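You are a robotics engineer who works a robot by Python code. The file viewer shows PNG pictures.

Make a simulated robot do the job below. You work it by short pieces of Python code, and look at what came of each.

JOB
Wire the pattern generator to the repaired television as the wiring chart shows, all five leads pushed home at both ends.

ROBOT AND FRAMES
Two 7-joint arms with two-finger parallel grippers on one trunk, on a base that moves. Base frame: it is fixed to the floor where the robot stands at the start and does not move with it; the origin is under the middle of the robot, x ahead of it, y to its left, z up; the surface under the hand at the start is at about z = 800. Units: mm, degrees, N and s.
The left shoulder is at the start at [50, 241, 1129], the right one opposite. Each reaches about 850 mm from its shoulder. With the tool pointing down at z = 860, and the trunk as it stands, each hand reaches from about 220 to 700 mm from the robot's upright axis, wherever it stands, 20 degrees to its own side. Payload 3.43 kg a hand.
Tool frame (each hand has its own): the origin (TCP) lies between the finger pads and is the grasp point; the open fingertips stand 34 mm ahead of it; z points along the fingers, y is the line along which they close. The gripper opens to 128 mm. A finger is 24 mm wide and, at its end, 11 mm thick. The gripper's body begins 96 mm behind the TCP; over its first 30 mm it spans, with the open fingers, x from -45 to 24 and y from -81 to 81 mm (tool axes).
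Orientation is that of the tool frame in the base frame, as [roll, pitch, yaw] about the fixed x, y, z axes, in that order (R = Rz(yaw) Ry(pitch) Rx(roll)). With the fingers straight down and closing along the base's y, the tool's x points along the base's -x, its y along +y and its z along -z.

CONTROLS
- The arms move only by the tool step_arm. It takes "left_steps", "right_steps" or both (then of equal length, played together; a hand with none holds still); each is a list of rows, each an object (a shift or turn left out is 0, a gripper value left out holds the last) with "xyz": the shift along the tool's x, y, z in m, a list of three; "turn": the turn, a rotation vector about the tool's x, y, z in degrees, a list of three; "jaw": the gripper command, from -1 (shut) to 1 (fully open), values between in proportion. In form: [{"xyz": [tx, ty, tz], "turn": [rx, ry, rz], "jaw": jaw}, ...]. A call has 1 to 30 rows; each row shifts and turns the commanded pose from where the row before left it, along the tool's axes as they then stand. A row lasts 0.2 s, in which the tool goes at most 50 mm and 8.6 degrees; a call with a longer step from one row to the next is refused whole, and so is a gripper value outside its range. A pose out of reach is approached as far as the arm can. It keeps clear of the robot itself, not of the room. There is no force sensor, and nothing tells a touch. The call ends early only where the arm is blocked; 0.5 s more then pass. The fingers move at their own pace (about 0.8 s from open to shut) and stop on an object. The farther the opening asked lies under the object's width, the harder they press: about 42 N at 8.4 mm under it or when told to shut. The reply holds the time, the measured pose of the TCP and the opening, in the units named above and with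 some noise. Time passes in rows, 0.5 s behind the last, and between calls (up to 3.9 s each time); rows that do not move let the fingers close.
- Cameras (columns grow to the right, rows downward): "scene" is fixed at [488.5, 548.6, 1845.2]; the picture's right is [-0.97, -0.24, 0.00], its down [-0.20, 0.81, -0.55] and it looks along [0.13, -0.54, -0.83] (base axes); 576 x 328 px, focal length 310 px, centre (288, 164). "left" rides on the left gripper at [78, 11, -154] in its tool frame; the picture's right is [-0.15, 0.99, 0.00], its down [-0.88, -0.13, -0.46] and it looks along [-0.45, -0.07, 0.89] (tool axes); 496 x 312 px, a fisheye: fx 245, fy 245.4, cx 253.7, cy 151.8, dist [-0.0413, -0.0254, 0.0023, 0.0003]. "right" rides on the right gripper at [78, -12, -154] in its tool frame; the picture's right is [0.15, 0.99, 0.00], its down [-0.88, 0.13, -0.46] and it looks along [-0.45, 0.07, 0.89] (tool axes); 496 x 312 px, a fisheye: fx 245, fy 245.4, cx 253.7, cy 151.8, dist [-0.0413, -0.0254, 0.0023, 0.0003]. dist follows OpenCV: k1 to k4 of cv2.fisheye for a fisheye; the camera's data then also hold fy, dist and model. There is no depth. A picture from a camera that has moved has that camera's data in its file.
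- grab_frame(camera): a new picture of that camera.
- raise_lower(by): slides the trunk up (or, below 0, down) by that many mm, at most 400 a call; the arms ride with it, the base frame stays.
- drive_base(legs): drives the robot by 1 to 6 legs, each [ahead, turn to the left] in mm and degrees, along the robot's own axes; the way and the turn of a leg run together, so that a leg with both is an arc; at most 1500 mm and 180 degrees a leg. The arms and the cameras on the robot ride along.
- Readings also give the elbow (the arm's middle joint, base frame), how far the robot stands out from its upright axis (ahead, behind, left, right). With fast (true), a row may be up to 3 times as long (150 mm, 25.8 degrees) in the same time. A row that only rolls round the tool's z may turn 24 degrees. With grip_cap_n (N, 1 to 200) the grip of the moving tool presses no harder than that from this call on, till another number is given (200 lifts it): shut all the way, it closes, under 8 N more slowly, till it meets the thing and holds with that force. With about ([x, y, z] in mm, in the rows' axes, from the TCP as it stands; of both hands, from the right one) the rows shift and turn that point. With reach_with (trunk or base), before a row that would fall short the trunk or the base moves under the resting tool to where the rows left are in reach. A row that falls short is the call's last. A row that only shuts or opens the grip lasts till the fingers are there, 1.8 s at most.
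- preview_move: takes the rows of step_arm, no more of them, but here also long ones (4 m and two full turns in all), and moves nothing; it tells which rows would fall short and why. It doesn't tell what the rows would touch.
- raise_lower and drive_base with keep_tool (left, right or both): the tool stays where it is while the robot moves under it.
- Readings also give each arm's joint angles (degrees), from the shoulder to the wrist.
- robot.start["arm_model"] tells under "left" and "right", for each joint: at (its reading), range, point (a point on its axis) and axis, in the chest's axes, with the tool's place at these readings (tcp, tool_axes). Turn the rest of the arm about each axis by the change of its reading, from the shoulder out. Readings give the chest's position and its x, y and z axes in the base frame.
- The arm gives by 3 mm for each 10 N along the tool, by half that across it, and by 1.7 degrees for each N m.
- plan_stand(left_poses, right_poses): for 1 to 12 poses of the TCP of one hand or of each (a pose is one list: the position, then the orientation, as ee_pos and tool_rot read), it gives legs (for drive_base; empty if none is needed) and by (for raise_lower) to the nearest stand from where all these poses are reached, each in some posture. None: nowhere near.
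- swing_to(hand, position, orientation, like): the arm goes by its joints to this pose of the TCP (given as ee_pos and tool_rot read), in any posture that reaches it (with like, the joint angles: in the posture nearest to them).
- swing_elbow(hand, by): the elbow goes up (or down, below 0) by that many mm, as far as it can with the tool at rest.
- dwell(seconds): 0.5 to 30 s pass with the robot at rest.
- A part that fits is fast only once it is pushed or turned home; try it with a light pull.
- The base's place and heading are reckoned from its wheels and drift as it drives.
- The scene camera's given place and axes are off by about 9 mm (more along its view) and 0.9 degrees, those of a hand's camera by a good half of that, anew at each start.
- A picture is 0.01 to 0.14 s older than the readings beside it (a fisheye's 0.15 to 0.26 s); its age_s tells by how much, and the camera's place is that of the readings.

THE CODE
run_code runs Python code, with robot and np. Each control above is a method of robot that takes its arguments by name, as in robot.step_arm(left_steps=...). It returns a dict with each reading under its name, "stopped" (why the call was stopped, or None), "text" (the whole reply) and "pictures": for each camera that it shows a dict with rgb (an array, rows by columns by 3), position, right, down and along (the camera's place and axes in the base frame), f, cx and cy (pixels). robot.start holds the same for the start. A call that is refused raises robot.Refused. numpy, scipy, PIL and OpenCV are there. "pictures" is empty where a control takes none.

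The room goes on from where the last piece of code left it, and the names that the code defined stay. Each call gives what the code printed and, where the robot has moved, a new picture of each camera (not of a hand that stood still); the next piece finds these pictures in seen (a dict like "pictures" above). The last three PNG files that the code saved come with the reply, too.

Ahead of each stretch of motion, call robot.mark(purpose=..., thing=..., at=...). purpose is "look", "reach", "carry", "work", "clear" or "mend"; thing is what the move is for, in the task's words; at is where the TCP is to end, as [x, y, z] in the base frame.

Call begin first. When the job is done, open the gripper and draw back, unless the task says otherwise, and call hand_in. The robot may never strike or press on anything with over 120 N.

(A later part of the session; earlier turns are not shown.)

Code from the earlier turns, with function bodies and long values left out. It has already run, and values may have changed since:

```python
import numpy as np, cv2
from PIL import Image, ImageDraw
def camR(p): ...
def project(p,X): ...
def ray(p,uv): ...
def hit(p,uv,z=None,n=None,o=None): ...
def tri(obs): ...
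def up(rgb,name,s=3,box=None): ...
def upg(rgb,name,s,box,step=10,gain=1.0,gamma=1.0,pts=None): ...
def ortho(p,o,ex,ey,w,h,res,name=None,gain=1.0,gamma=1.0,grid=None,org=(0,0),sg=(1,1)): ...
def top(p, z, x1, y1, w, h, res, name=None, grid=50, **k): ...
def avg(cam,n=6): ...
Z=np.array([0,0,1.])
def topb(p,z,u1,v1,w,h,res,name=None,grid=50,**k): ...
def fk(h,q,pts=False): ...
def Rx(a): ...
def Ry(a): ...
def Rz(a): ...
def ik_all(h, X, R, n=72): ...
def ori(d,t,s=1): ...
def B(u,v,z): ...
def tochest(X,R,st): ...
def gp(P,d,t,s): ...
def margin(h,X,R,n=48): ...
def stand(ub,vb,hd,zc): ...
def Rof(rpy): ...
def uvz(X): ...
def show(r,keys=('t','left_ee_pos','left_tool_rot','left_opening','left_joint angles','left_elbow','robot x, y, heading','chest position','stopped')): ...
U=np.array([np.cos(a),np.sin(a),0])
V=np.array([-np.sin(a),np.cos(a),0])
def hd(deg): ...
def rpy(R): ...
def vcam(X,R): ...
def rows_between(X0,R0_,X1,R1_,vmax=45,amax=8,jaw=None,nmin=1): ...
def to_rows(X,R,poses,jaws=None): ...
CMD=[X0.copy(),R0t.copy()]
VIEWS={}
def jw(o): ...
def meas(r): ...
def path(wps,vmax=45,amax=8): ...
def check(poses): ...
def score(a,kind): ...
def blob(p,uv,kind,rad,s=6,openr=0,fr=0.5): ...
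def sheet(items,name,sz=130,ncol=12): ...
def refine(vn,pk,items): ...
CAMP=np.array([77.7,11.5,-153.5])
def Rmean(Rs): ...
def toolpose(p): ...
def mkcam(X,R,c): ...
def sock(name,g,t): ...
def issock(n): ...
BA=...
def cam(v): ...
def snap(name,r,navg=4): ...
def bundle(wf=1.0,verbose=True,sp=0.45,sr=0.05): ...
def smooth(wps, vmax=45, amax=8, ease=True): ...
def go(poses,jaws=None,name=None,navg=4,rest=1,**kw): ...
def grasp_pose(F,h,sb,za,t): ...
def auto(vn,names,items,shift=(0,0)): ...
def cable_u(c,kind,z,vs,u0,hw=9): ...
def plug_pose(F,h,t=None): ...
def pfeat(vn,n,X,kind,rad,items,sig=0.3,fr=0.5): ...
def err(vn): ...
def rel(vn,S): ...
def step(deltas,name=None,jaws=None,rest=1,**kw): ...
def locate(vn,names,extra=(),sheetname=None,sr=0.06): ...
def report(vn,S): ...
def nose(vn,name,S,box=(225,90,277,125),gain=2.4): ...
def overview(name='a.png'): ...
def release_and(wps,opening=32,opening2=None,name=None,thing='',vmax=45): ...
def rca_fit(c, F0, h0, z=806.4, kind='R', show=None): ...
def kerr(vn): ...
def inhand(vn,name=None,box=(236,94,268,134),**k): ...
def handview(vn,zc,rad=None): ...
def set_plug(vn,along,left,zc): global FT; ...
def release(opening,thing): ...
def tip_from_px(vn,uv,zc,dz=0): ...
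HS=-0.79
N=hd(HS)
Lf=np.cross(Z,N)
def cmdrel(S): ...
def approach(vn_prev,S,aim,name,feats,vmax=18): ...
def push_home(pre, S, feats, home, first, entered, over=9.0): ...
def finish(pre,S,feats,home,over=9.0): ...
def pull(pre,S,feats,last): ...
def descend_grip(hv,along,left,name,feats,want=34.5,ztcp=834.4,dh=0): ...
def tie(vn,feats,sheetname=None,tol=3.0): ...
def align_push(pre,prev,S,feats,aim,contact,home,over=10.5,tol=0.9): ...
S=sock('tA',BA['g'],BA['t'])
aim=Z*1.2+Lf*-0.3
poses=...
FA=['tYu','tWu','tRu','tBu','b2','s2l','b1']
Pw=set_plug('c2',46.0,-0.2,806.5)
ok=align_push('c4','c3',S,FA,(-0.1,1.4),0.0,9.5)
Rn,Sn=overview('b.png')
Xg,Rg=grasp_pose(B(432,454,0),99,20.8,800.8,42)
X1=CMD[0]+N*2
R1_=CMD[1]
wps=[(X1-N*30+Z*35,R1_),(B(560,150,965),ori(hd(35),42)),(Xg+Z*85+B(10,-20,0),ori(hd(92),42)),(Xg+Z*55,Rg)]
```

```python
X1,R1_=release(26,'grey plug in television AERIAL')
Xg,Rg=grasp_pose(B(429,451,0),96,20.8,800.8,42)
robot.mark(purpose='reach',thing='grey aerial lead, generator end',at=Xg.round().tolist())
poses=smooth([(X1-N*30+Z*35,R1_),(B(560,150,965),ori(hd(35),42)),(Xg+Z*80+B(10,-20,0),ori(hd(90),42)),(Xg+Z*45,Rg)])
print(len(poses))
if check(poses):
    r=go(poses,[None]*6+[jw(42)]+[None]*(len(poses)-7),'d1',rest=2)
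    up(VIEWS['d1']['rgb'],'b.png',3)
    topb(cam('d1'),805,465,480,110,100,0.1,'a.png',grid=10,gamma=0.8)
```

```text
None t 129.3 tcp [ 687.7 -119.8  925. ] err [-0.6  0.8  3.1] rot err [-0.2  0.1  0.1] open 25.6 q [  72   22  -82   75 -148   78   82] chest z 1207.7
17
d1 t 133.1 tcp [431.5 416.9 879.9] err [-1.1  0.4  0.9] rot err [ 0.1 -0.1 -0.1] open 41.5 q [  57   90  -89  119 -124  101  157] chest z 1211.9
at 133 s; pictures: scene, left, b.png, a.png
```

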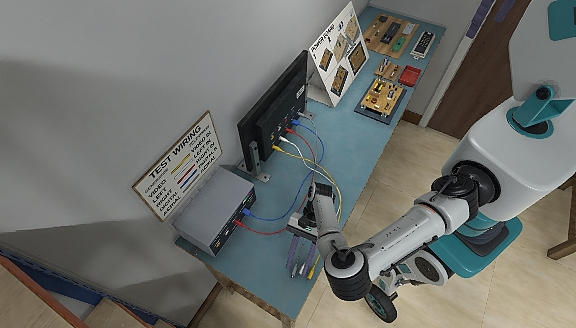

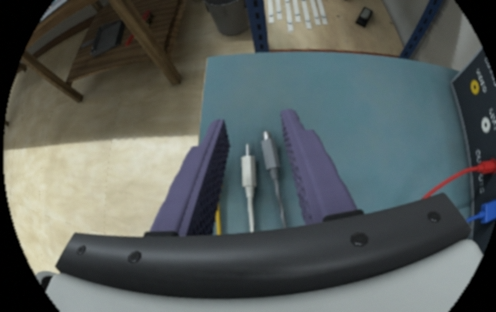

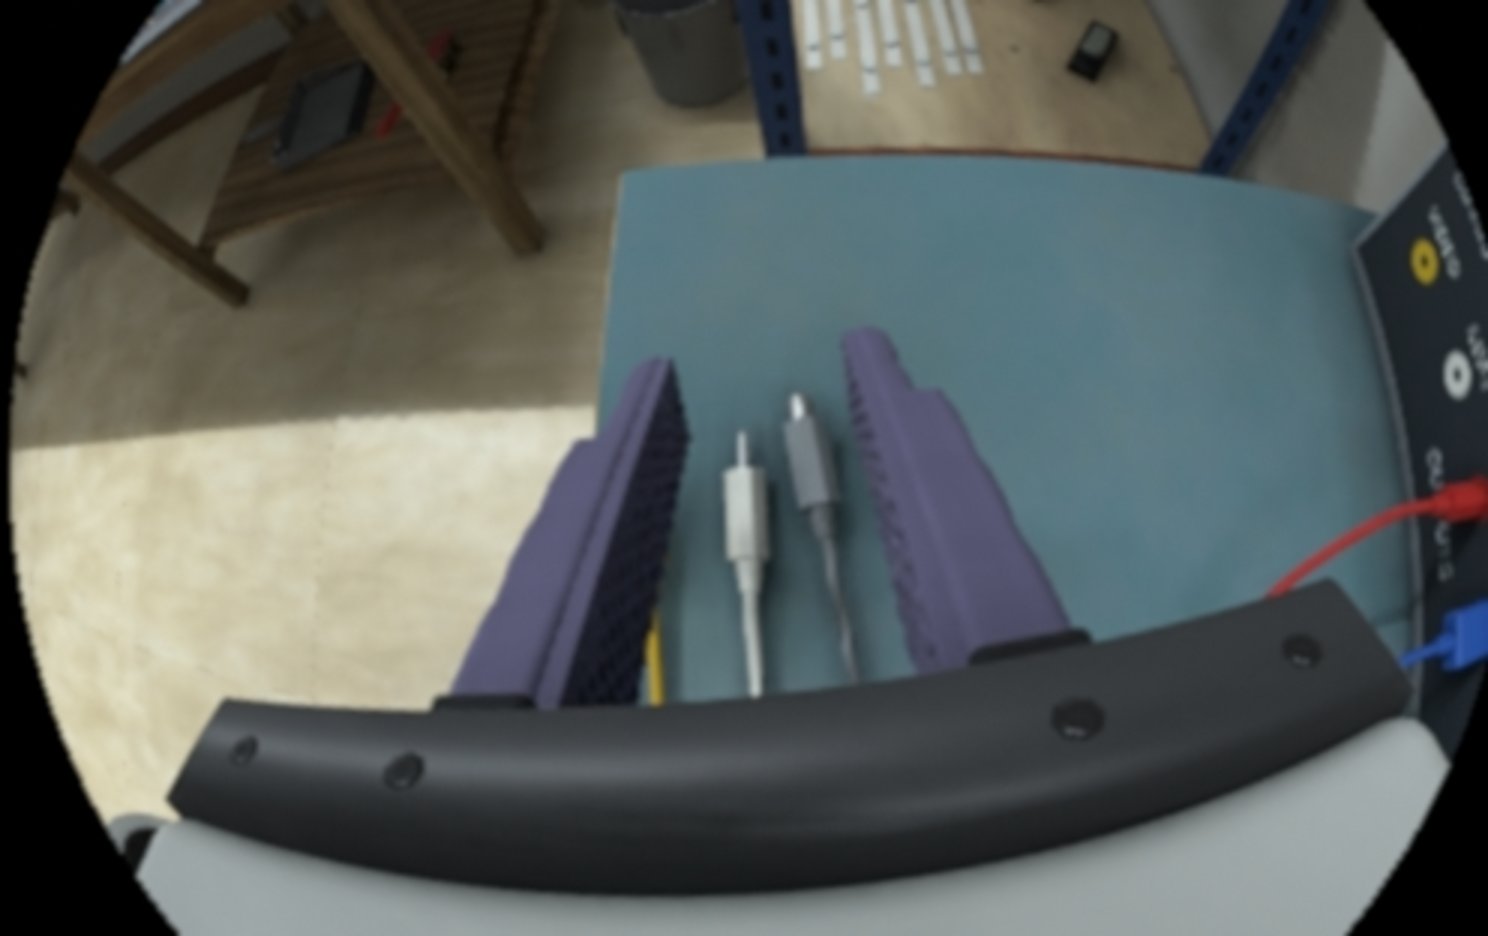

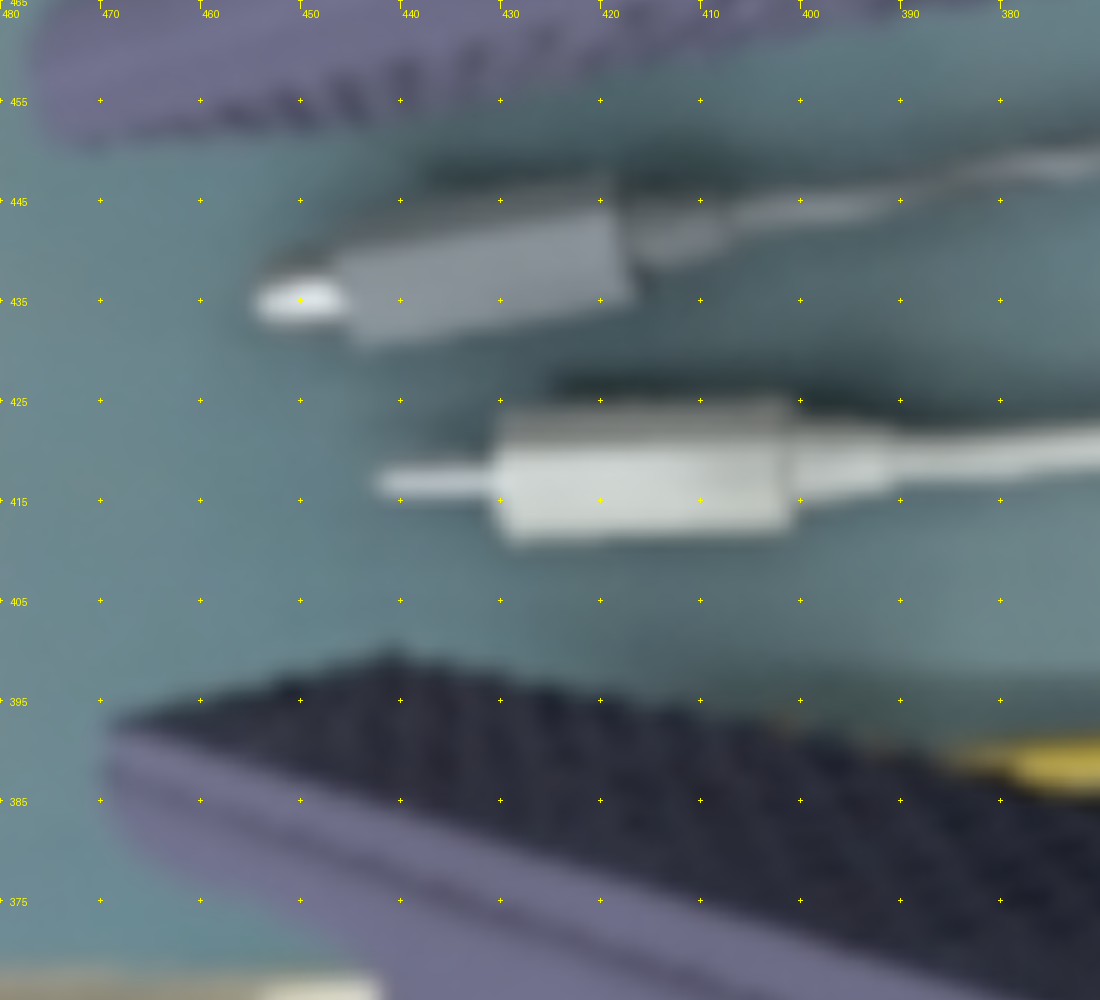

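```python
tie('d1',['gY','gW'],'b.png')
Xg,Rg=grasp_pose(B(417.6-1.3,430,0),91.5,22,800.8,42)
robot.mark(purpose='reach',thing='white lead, generator end',at=Xg.round().tolist())
poses=smooth([(Xg+Z*17-kerr('d1')*0.6,Rg)],vmax=20)
if check(poses):
    r=go(poses,jw(18.5),'d2',rest=2); tie('d2',['gY','gW'])
    im,o,d,l=handview('d2',805); im.save('a.png'); print(uvz(o),np.degrees(np.arctan2(d@V,d@U)))
```

```text
visual-kin [-0.7  1.  -0.8] [0.   0.01 0.01] px rms 0.03
d2 t 134.4 tcp [416.4 392.5 850. ] err [-1.5 -1.4 -0.6] rot err [ 0.   0.3 -0.1] open 18.8 q [  54   86  -92  122 -129   99  162] chest z 1211.9
[416.4 392.5 805. ] 91.38532092882603
at 134 s; pictures: scene, left, b.png, a.png
```

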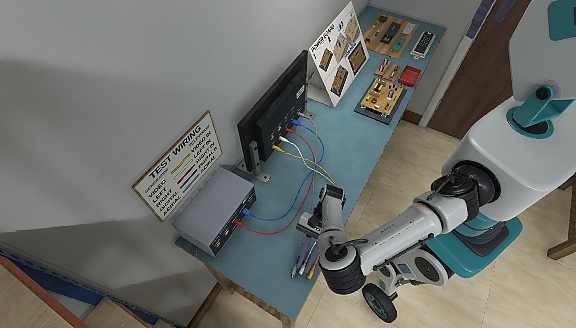

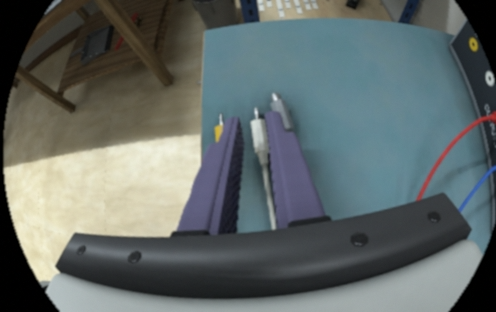

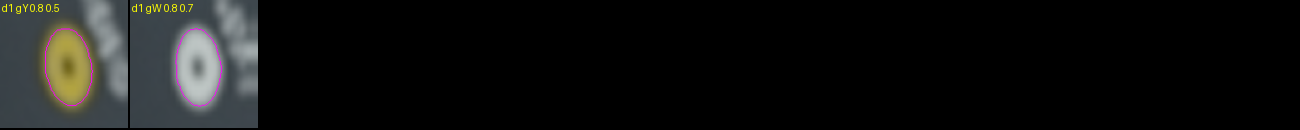

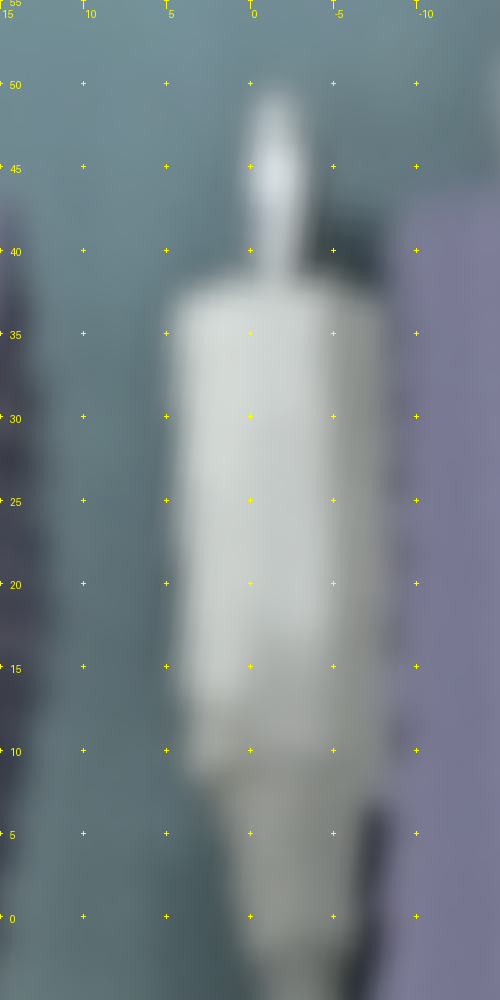

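```python
descend_grip('d2',36.7,-0.5,'d3',None,want=35.6,ztcp=834.6)
up(VIEWS['d3']['rgb'],'b.png',6,(180,60,330,200))
```

```text
d3 t 136.4 tcp [416.8 395.1 836.4] err [-1.6  0.1  1.2] rot err [ 0.  -0.1  0.2] open 11.0 q [  52   85  -93  120 -130   97  163] chest z 1211.9
at 136 s; pictures: scene, left, a.png, b.png
```

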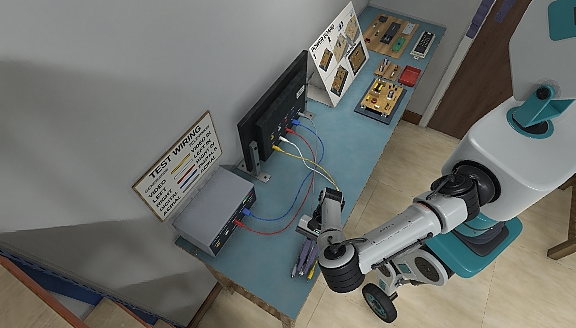

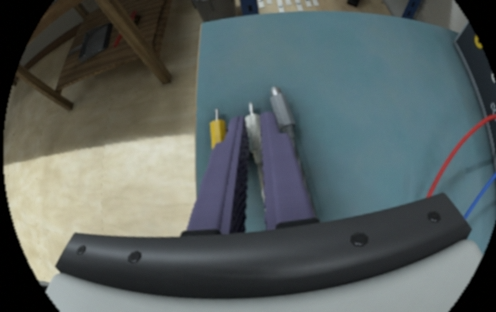

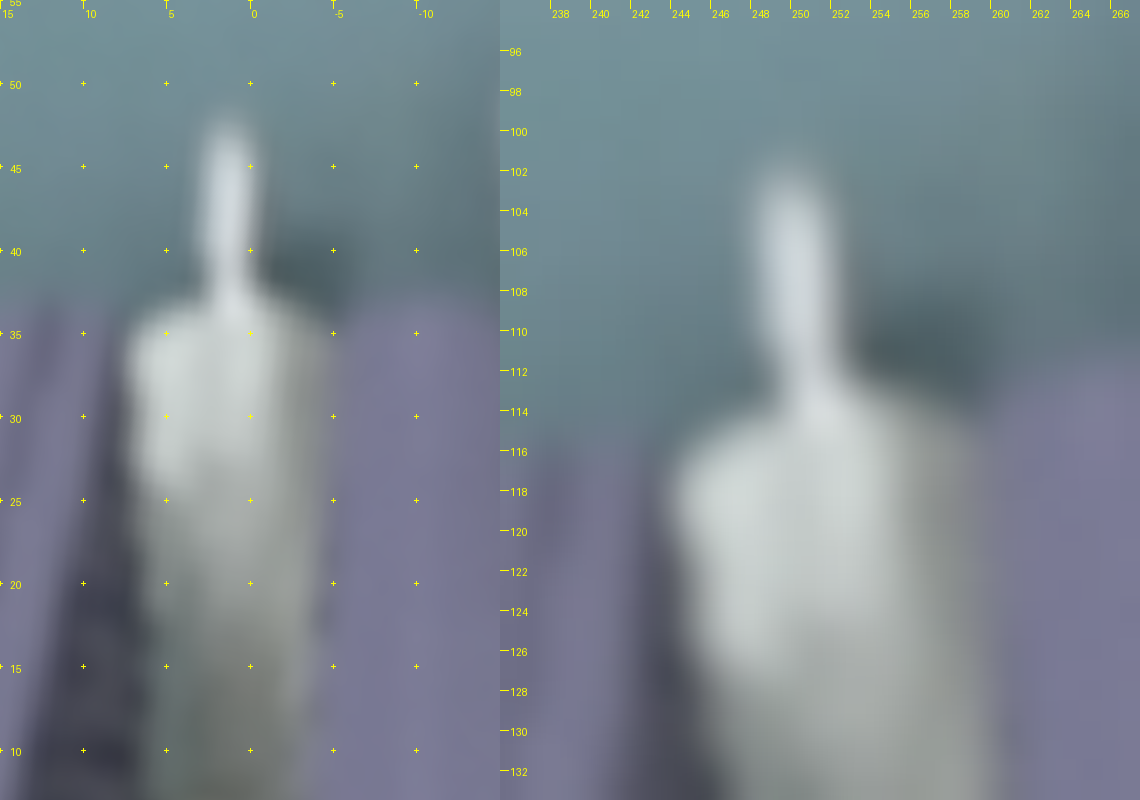

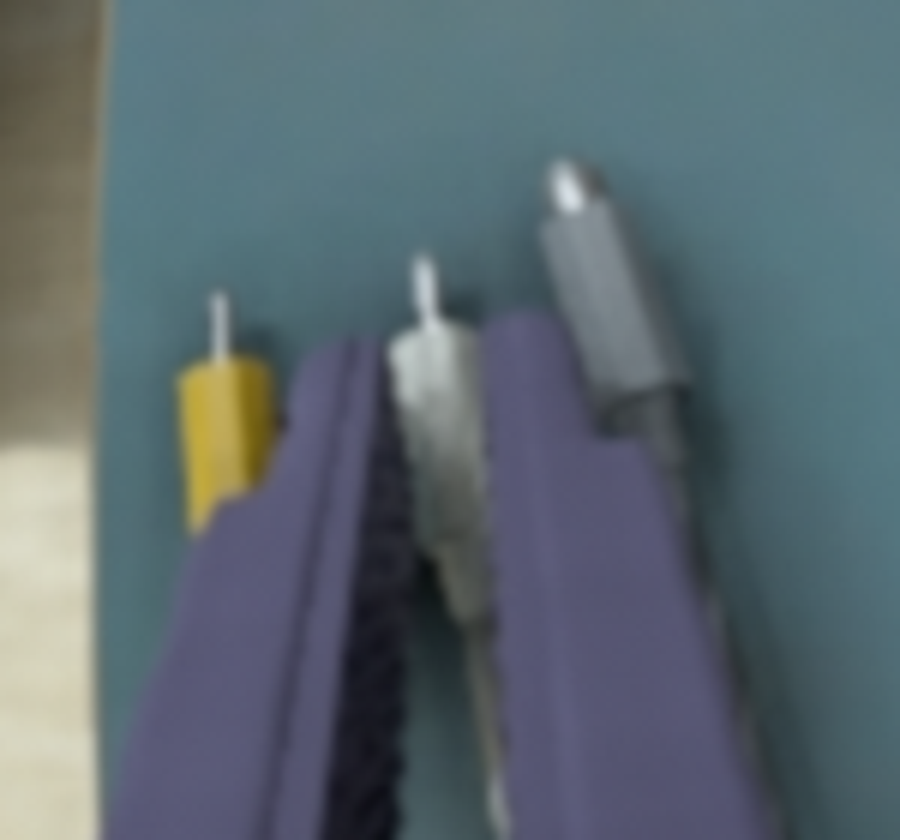

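```python
def zs(v):
    p=VIEWS[v]; X,R=fk('left',np.array(p['q'])); return np.round([X[2]+p['chest'][2],p['meas'][0][2],(p['position']-p['tool'][1]@CAMP)[2],p['tool'][0][2],p.get('tool2',p['tool'])[0][2]],1)
for v in('v5','w2','x3','y2','a2','b2v','c2','d1','d2','d3'): print(v,zs(v),VIEWS[v]['open'])
ims=[topb(cam(v),799,470,560,190,130,0.2,None,grid=10,gamma=0.8) for v in('d1','d3')]
Image.fromarray(np.vstack(ims)).save('a.png')
```

```text
v5 [835.  834.9 834.1 834.7 834.2] 18.5
w2 [834.3 835.1 834.7 834.7 834.4] 10.6
x3 [834.7 834.9 834.5 834.7 834.5] 10.8
y2 [835.3 834.  833.3 834.2 833.9] 18.7
a2 [833.5 833.4 832.3 833.1 832.9] 10.5
b2v [834.3 835.3 834.2 834.6 834.8] 10.8
c2 [834.8 834.9 833.4 834.4 834.1] 11.7
d1 [880.4 879.9 879.6 879.9 879.2] 41.5
d2 [851.1 849.9 848.9 850.  850. ] 18.8
d3 [836.9 836.3 836.  836.4 836.4] 11.0
at 136 s; pictures: a.png
```

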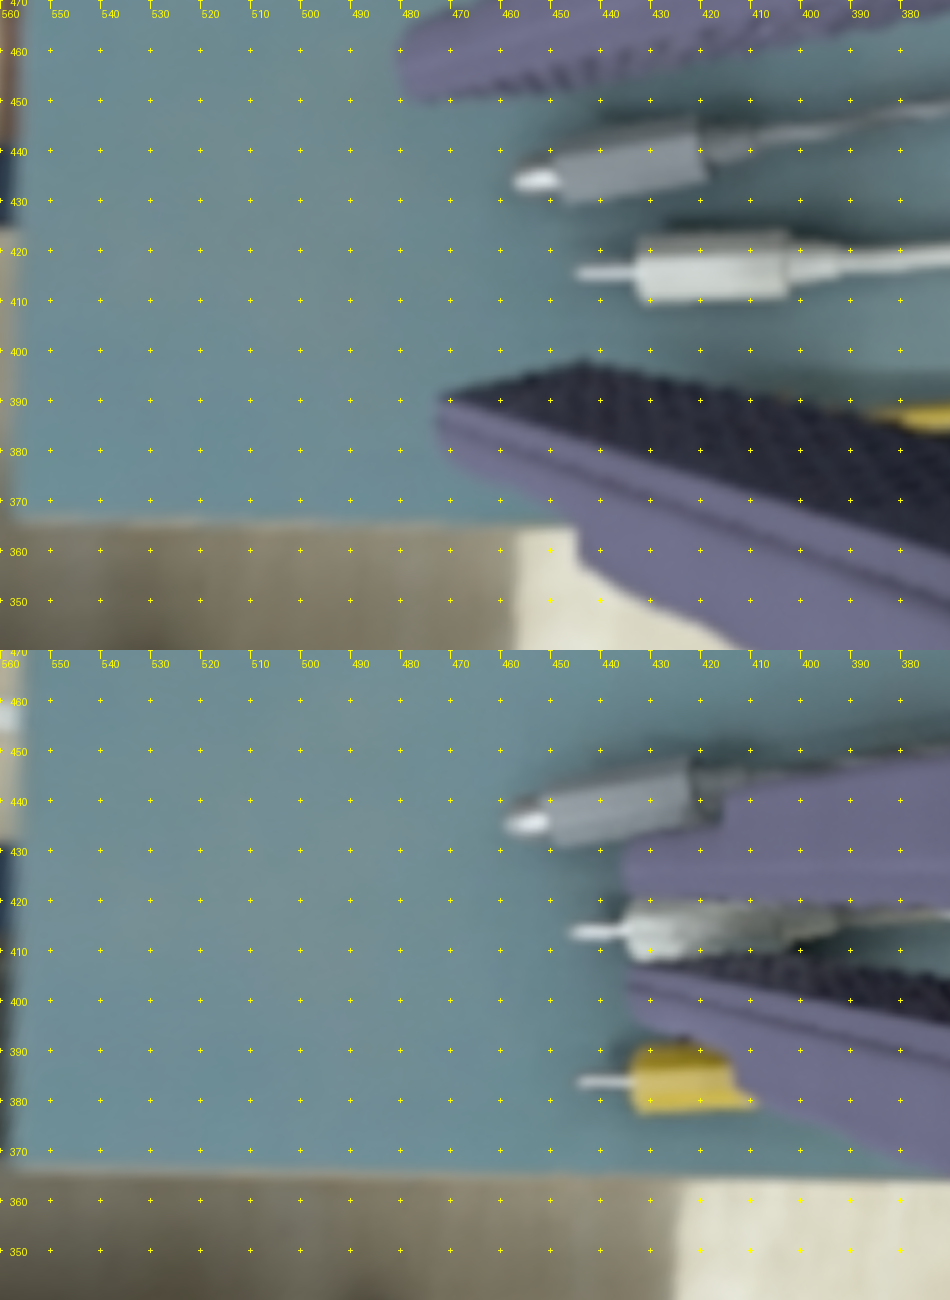

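```python
robot.mark(purpose='mend',thing='white lead, generator end',at=(CMD[0]-Z*3).round().tolist())
X,R=CMD
go([(X,R),(X-Z*1.5,R),(X-Z*2.8,R),(X-Z*2.8,R)],[jw(15),None,None,-1.0],'d4',rest=1); print(zs('d4'))
im,o,d,l=handview('d4',806); Image.fromarray(np.hstack([np.array(im)[:800],inhand('d4')])).save('a.png')
```

```text
d4 t 138.4 tcp [415.9 394.5 832.9] err [-2.4 -0.5  0.5] rot err [ 0.1 -0.1  0.2] open 10.6 q [  52   84  -93  119 -130   97  163] chest z 1211.9
[833.3 833.6 831.7 832.9 832.9]
at 138 s; pictures: scene, left, a.png
```

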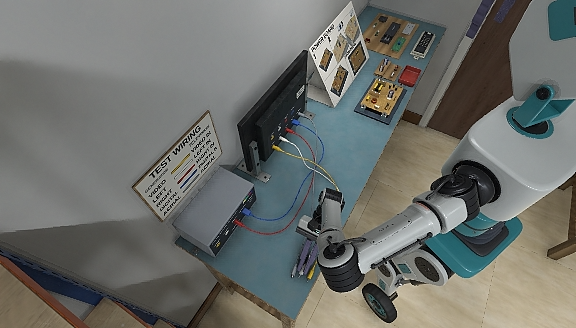

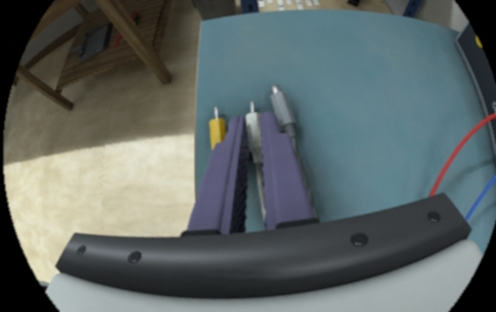

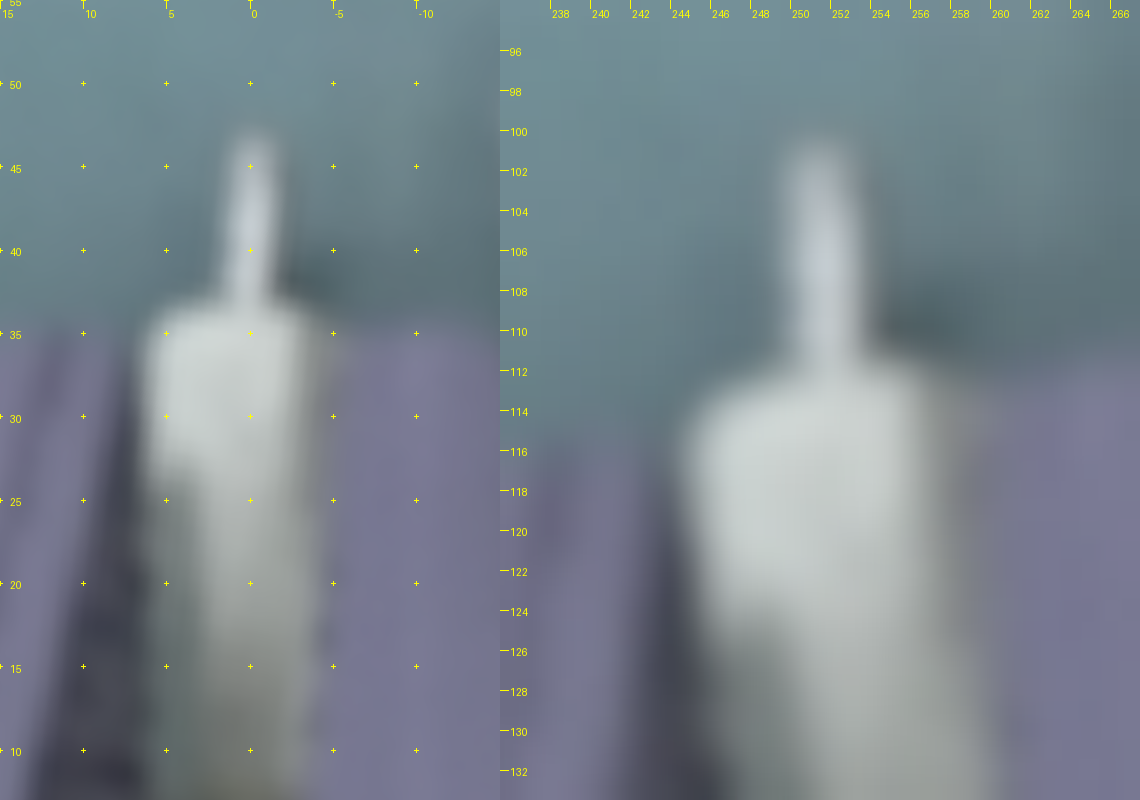

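```python
FT=tip_from_px('d4',(251.4,99.6),806.0); print(FT)
Xt,Rt=VIEWS['d4']['tool']; Pw=Xt+Rt@FT
S=sock('gW',BA['g'],BA['t'])
robot.mark(purpose='carry',thing='white lead to generator LEFT',at=plug_pose(S-N*5,HS)[0].round().tolist())
aim=Z*1.8
poses=smooth([plug_pose(Pw+Z*50-V*3,88),plug_pose(B(560,450,875),35),plug_pose(S-N*60+Z*7,HS),plug_pose(S-N*35+aim,HS),plug_pose(S-N*6+aim,HS)],vmax=40)
FG=['gY','gA','cY','cB','b1']
if check(poses):
    r=go(poses,None,'d5',rest=2); tie('d5',FG+['gW'],'b.png'); report('d5',S)
    Image.fromarray(np.hstack([inhand('d4'),inhand('d5',box=(232,86,272,126),gain=1.5,pts=[project(cam('d5'),S)])])).save('a.png')
```

```text
[17.53194809  0.42126104 52.02090454]
d5 t 142.1 tcp [638.3 443.6 882.2] err [-1.  -1.7  0.7] rot err [-0.1 -0.1  0.4] open 10.6 q [  32  103  -74   95 -133   12   64] chest z 1208.6
 visual-kin [-1.1 -0.7 -1.3] [ 0.03  0.01 -0.07] px rms 0.19
 face rel socket [-8.06 -2.27  1.29] commanded [-6.   0.   1.8]
at 142 s; pictures: scene, left, b.png, a.png
```

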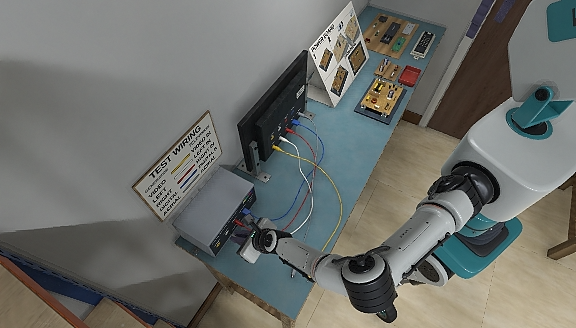

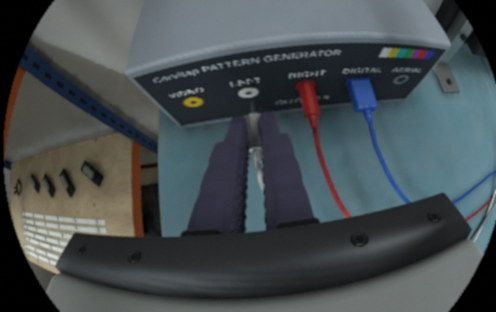

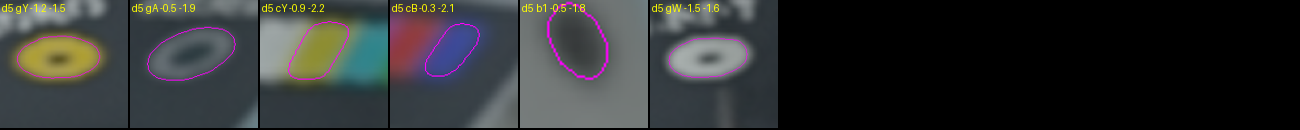

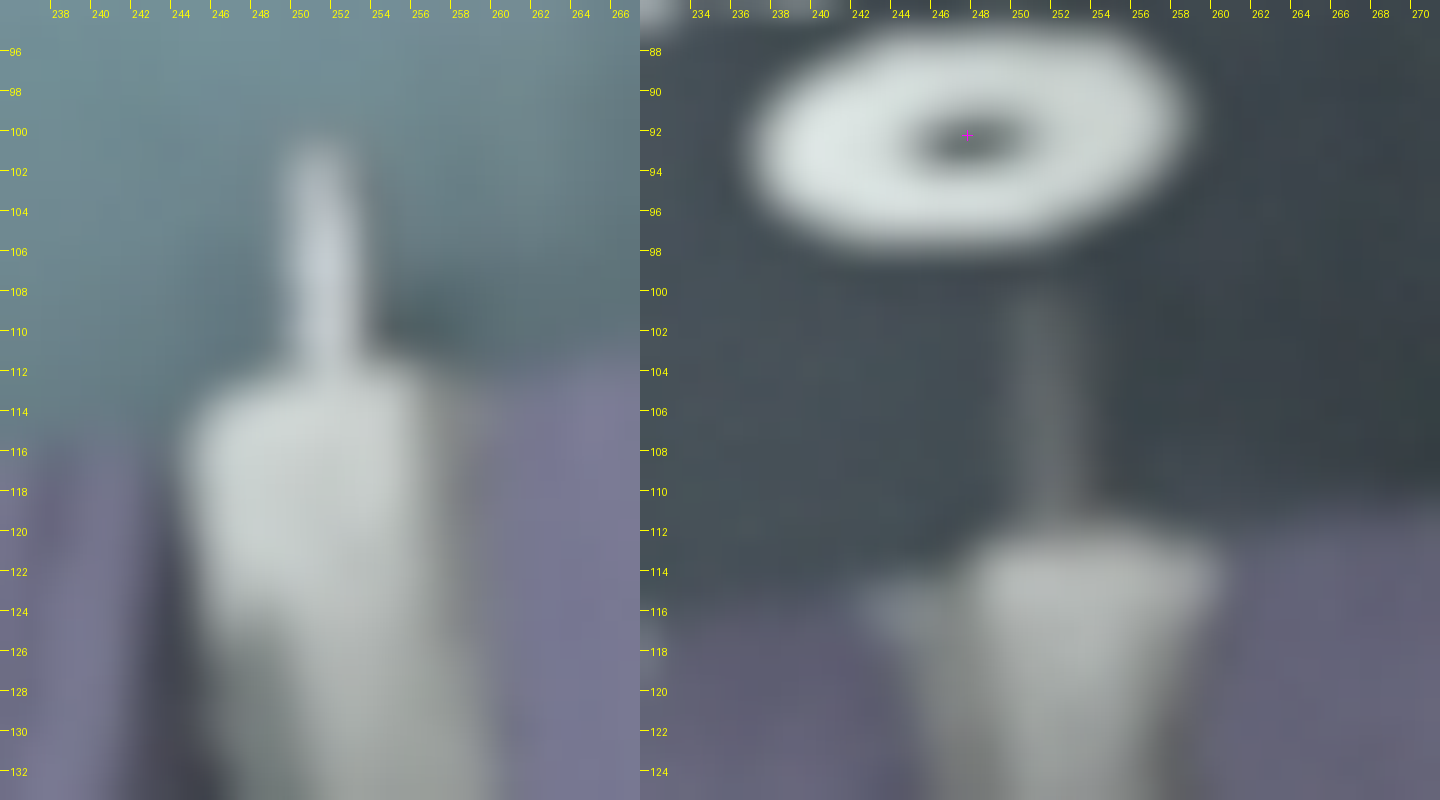

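```python
tie.__defaults__=(None,4.0)
robot.mark(purpose='work',thing='white plug into generator LEFT',at=plug_pose(S+N*13,HS)[0].round().tolist())
ok=align_push('d6','d5',S,FG,(-0.1,1.7),0.2,13.3); print(ok)
if not ok: inhand(list(VIEWS)[-1],'a.png',box=(232,88,272,140),gain=1.3,pts=[project(cam(list(VIEWS)[-1]),S)])
Rn,Sn=overview('b.png')
```

```text
d60 t 143.2 tcp [643.7 447.4 881.9] err [-2.   0.1  0.1] rot err [-0.1 -0.   0.3] open 10.6 q [  29  102  -71   93 -129   11   60] chest z 1208.6
 visual-kin [ 0.1  0.2 -0.7] [ 0.    0.01 -0.  ] px rms 0.12
 face rel socket [-1.6   2.55  1.58] commanded [0.26 2.17 2.21]
not aligned
False
at 143 s; pictures: scene, left, a.png, b.png
```

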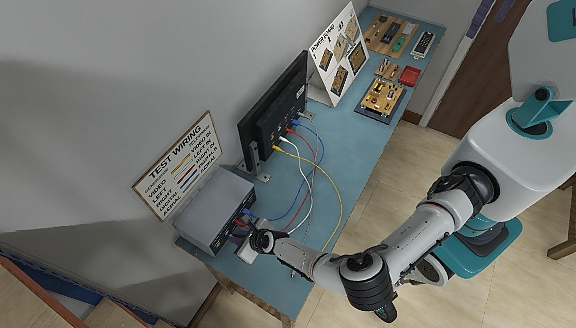

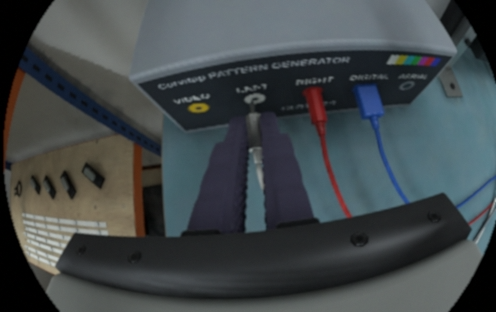

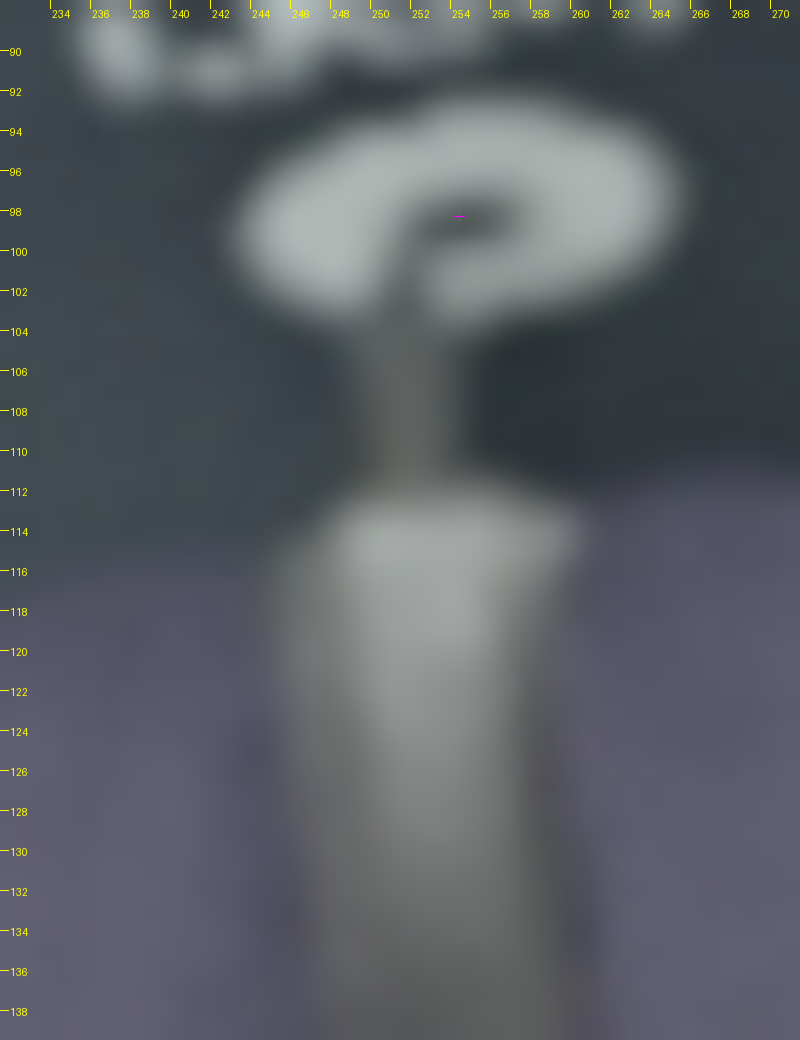

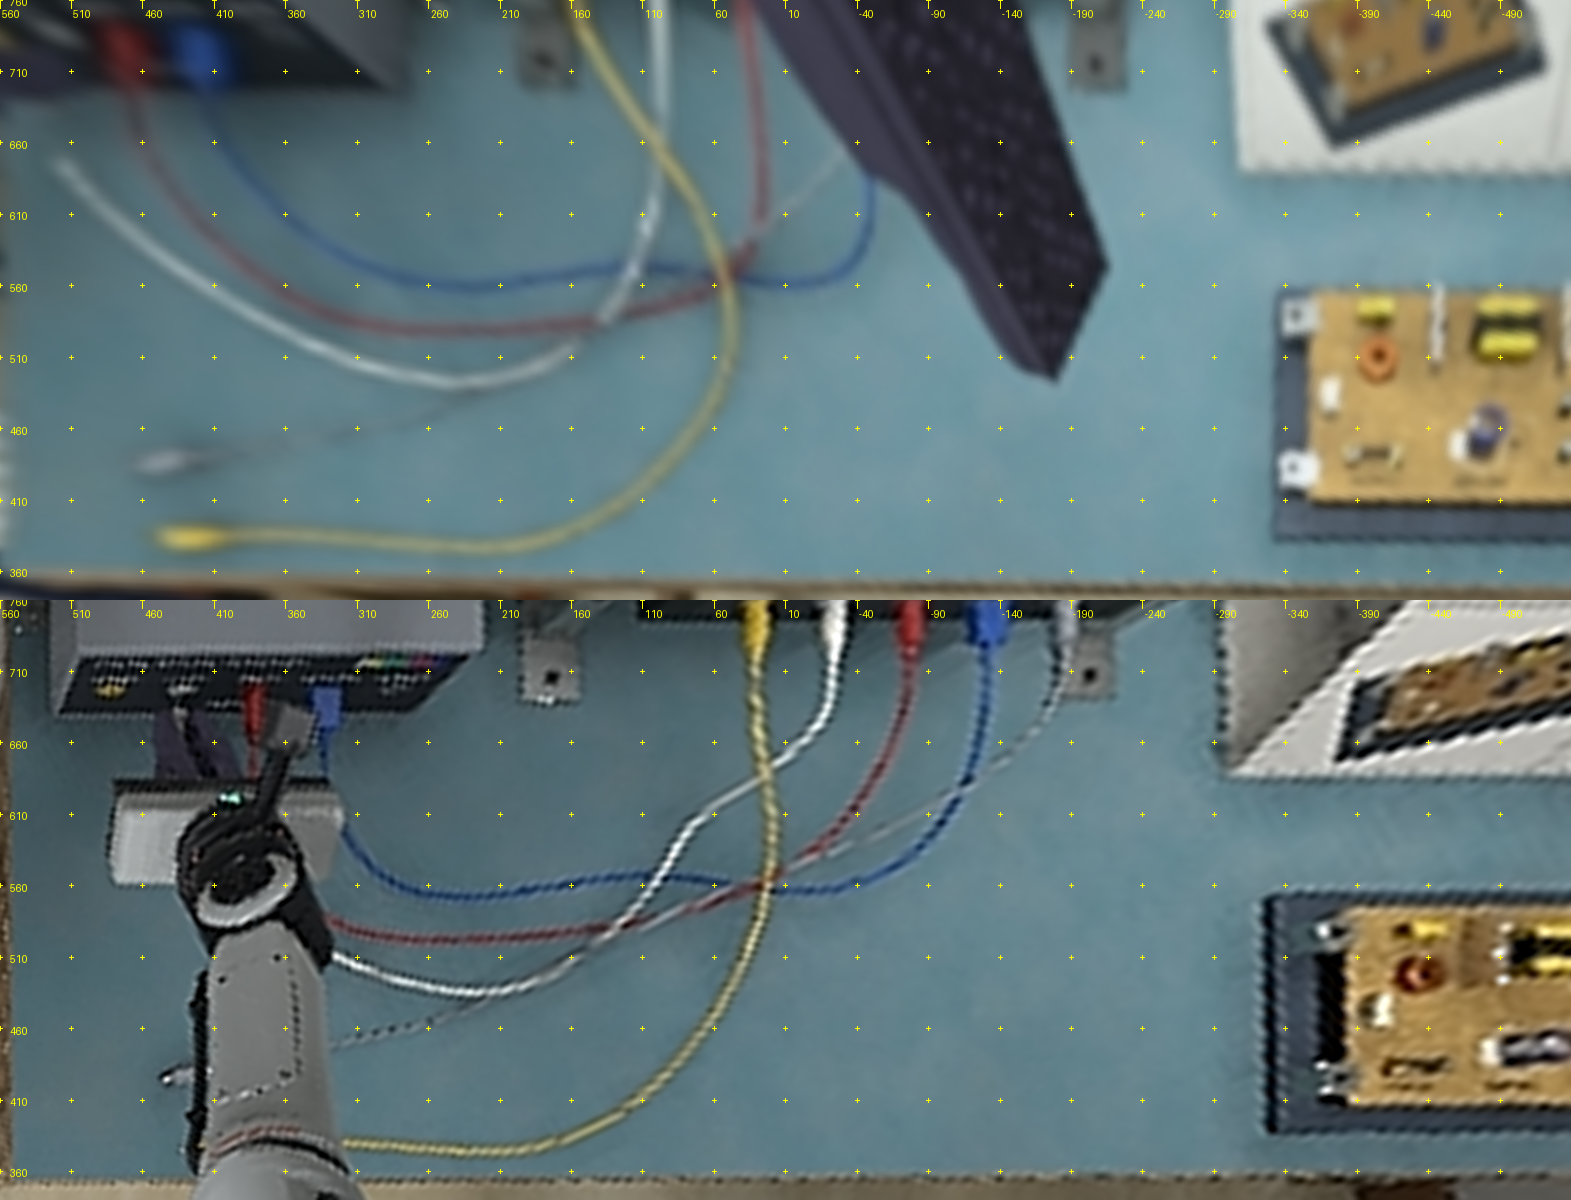

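```python
step([(-0.2,-1.1,0.05),(0,-1.0,0.05)],'d61',rest=2); tie('d61',FG); report('d61',S)
cur=rel('d61',S)
if abs(cur[1]+0.1)<1.1 and abs(cur[2]-1.7)<1.1:
    tot=5.7-cur[0]; e=np.array([-0.1-cur[1],1.7-cur[2]])
    if push_home('d7',S,FG,13.3,[(tot*.16,e[0]*.7,e[1]*.7),(tot*.22,0,0),(tot*.28,0,0),(tot*.34,0,0)],1.5,10.5):
        if abs(rel('d7c',S)[0]-rel('d7b',S)[0])<0.5 and rel('d7c',S)[0]>12.2: pull('d7',S,FG,'d7c')
last=list(VIEWS)[-1]
if last!='d7d': inhand(last,'a.png',box=(232,88,272,140),gain=1.3,pts=[project(cam(last),S)])
```

```text
d61 t 144.1 tcp [644.  444.9 881.4] err [-1.4 -0.4 -0.6] rot err [-0.1  0.   0.2] open 10.6 q [  29  102  -71   94 -130   12   60] chest z 1208.6
 visual-kin [0.7 0.4 0. ] [-0.01  0.    0.05] px rms 0.14
 face rel socket [-0.67  0.25  1.75] commanded [0.06 0.07 2.31]
d7a t 145.5 tcp [649.2 444.8 881.3] err [-2.6 -0.2 -0.6] rot err [-0.3  0.   0.1] open 10.6 q [  27  102  -69   92 -126   11   56] chest z 1209.1
 visual-kin [-0.5  0.1  0.2] [ 0.01  0.01 -0.01] px rms 0.13
 face rel socket [ 3.35 -0.29  1.86] commanded [ 6.43 -0.17  2.27]
d7b t 147.1 tcp [659.1 444.  882.2] err [-7.5 -0.7  0.3] rot err [-0.2  0.5  0.2] open 10.6 q [  24  100  -64   90 -117   13   48] chest z 1210.2
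 visual-kin [ 0.2  0.6 -0.5] [0.01 0.01 0.03] px rms 0.16
 face rel socket [13.71 -0.31  1.59] commanded [21.3  -0.17  2.27]
d7c t 148.0 tcp [659.4 444.4 881.3] err [-10.2  -0.3  -0.5] rot err [-0.2  0.7  0.1] open 10.6 q [  23  100  -64   90 -116   13   47] chest z 1208.4
 visual-kin [-0.1  0.2  0.5] [0.01 0.   0.02] px rms 0.14
 face rel socket [13.68 -0.36  1.63] commanded [24.3  -0.17  2.27]
d7d t 149.1 tcp [657.4 445.  881.7] err [ 0.6  0.1 -0.2] rot err [-0.3 -0.3  0.2] open 10.6 q [  26  100  -67   91 -123   12   54] chest z 1208.3
 visual-kin [ 1.5 -0.3 -0.5] [ 0.01  0.01 -0.01] px rms 0.14
 face rel socket [13.62 -0.36  1.8 ] commanded [11.38 -0.17  2.27]
at 149 s; pictures: scene, left, a.png
```

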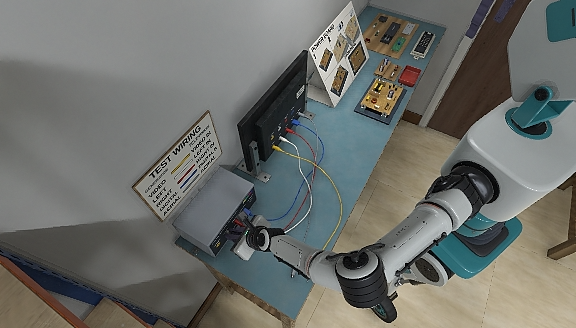

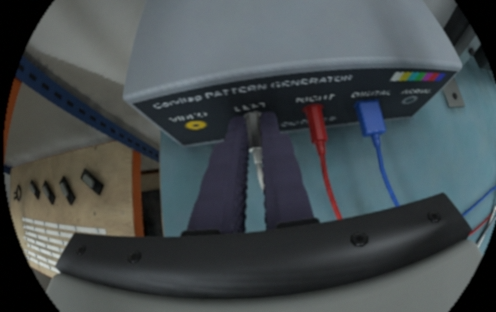

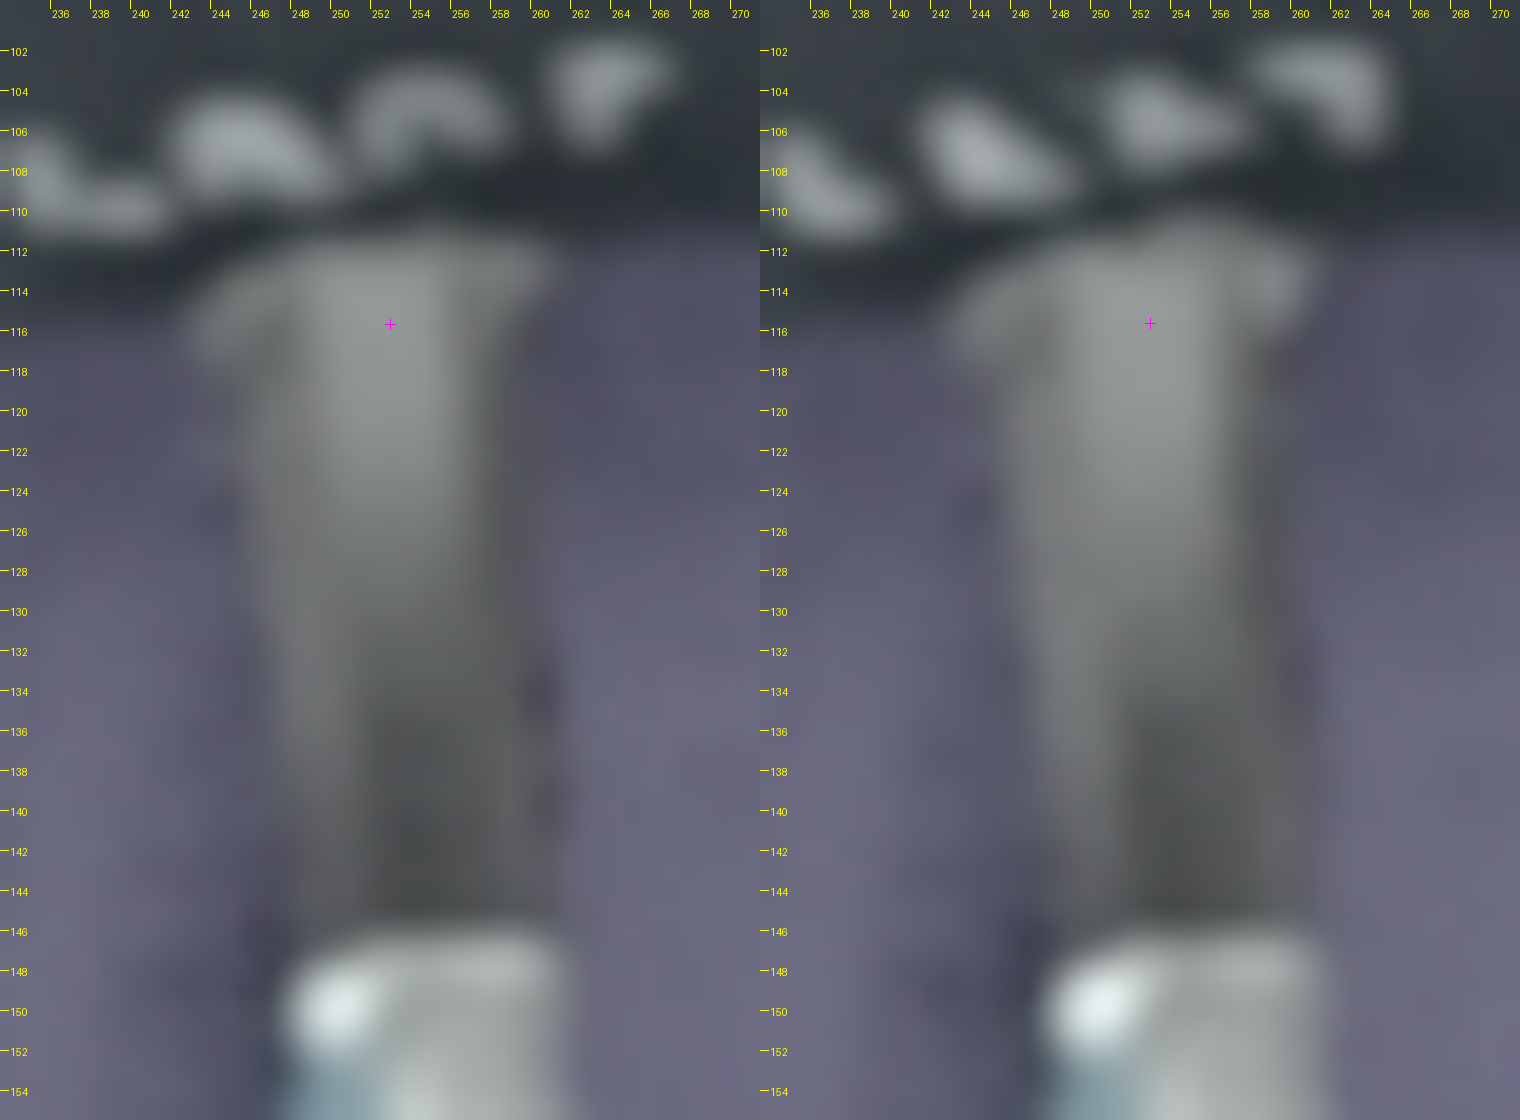

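```python
X1,R1_=release(26,'white plug in generator LEFT')
Xg,Rg=grasp_pose(B(437.3,446,0),99,20.8,800.2,42)
robot.mark(purpose='reach',thing='grey aerial lead, generator end',at=Xg.round().tolist())
poses=smooth([(X1-N*30+Z*32,R1_),(B(510,425,915),ori(hd(60),42)),(Xg+Z*45,Rg),(Xg+Z*19,Rg)])
if check(poses):
    r=go(poses,None,'e1',rest=2); tie('e1',['gY','gW'])
    im,o,d,l=handview('e1',805); im.save('a.png'); print(uvz(o),np.degrees(np.arctan2(d@V,d@U)),zs('e1'))
```

```text
None t 149.9 tcp [655.9 444.1 880.6] err [-2.8 -0.8 -1.3] rot err [-0.  -0.2  0.1] open 25.7 q [  26  100  -67   91 -124   12   54] chest z 1208.3
e1 t 153.6 tcp [441.3 411.2 852.6] err [-1.4 -0.6  0.1] rot err [0.1 0.  0.3] open 25.7 q [  47   85  -81  113 -124  100  159] chest z 1208.3
 visual-kin [-0.6  1.  -0.1] [-0.    0.    0.01] px rms 0.02
[440.7 412.2 805. ] 99.27117968919076 [852.9 853.  851.8 852.6 852.4]
at 154 s; pictures: scene, left, a.png
```

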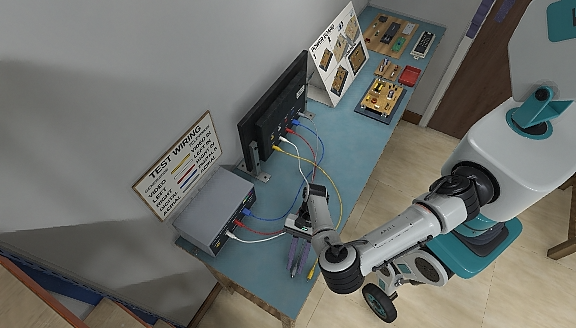

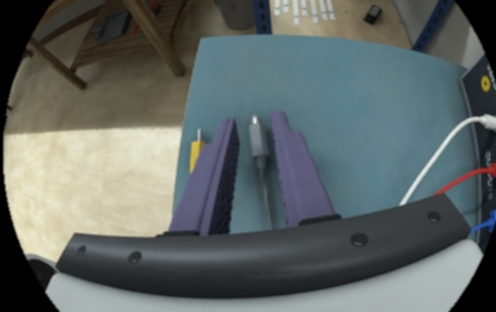

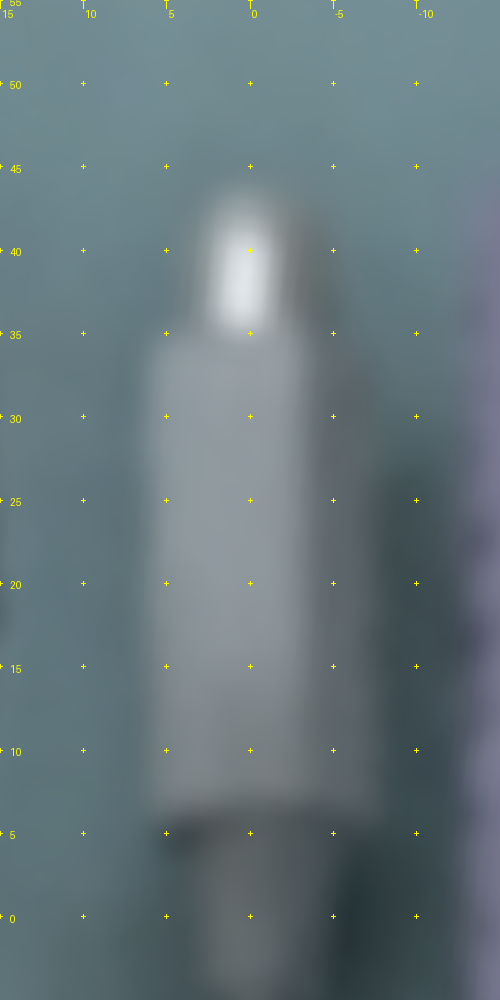

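```python
print(zs('e1'))
descend_grip('e1',34.3,-0.6,'e2',['gY'],want=34.8,ztcp=833.5)
print(zs('e2'))
```

```text
[852.9 853.  851.8 852.6 852.4]
e2 t 155.4 tcp [442. 410. 833.] err [-1.4 -1.4 -0.5] rot err [-0.3 -0.1  0.2] open 11.7 q [  46   83  -82  110 -125   98  160] chest z 1208.3
[833.3 833.3 832.4 833.  833. ]
at 155 s; pictures: scene, left, a.png
```

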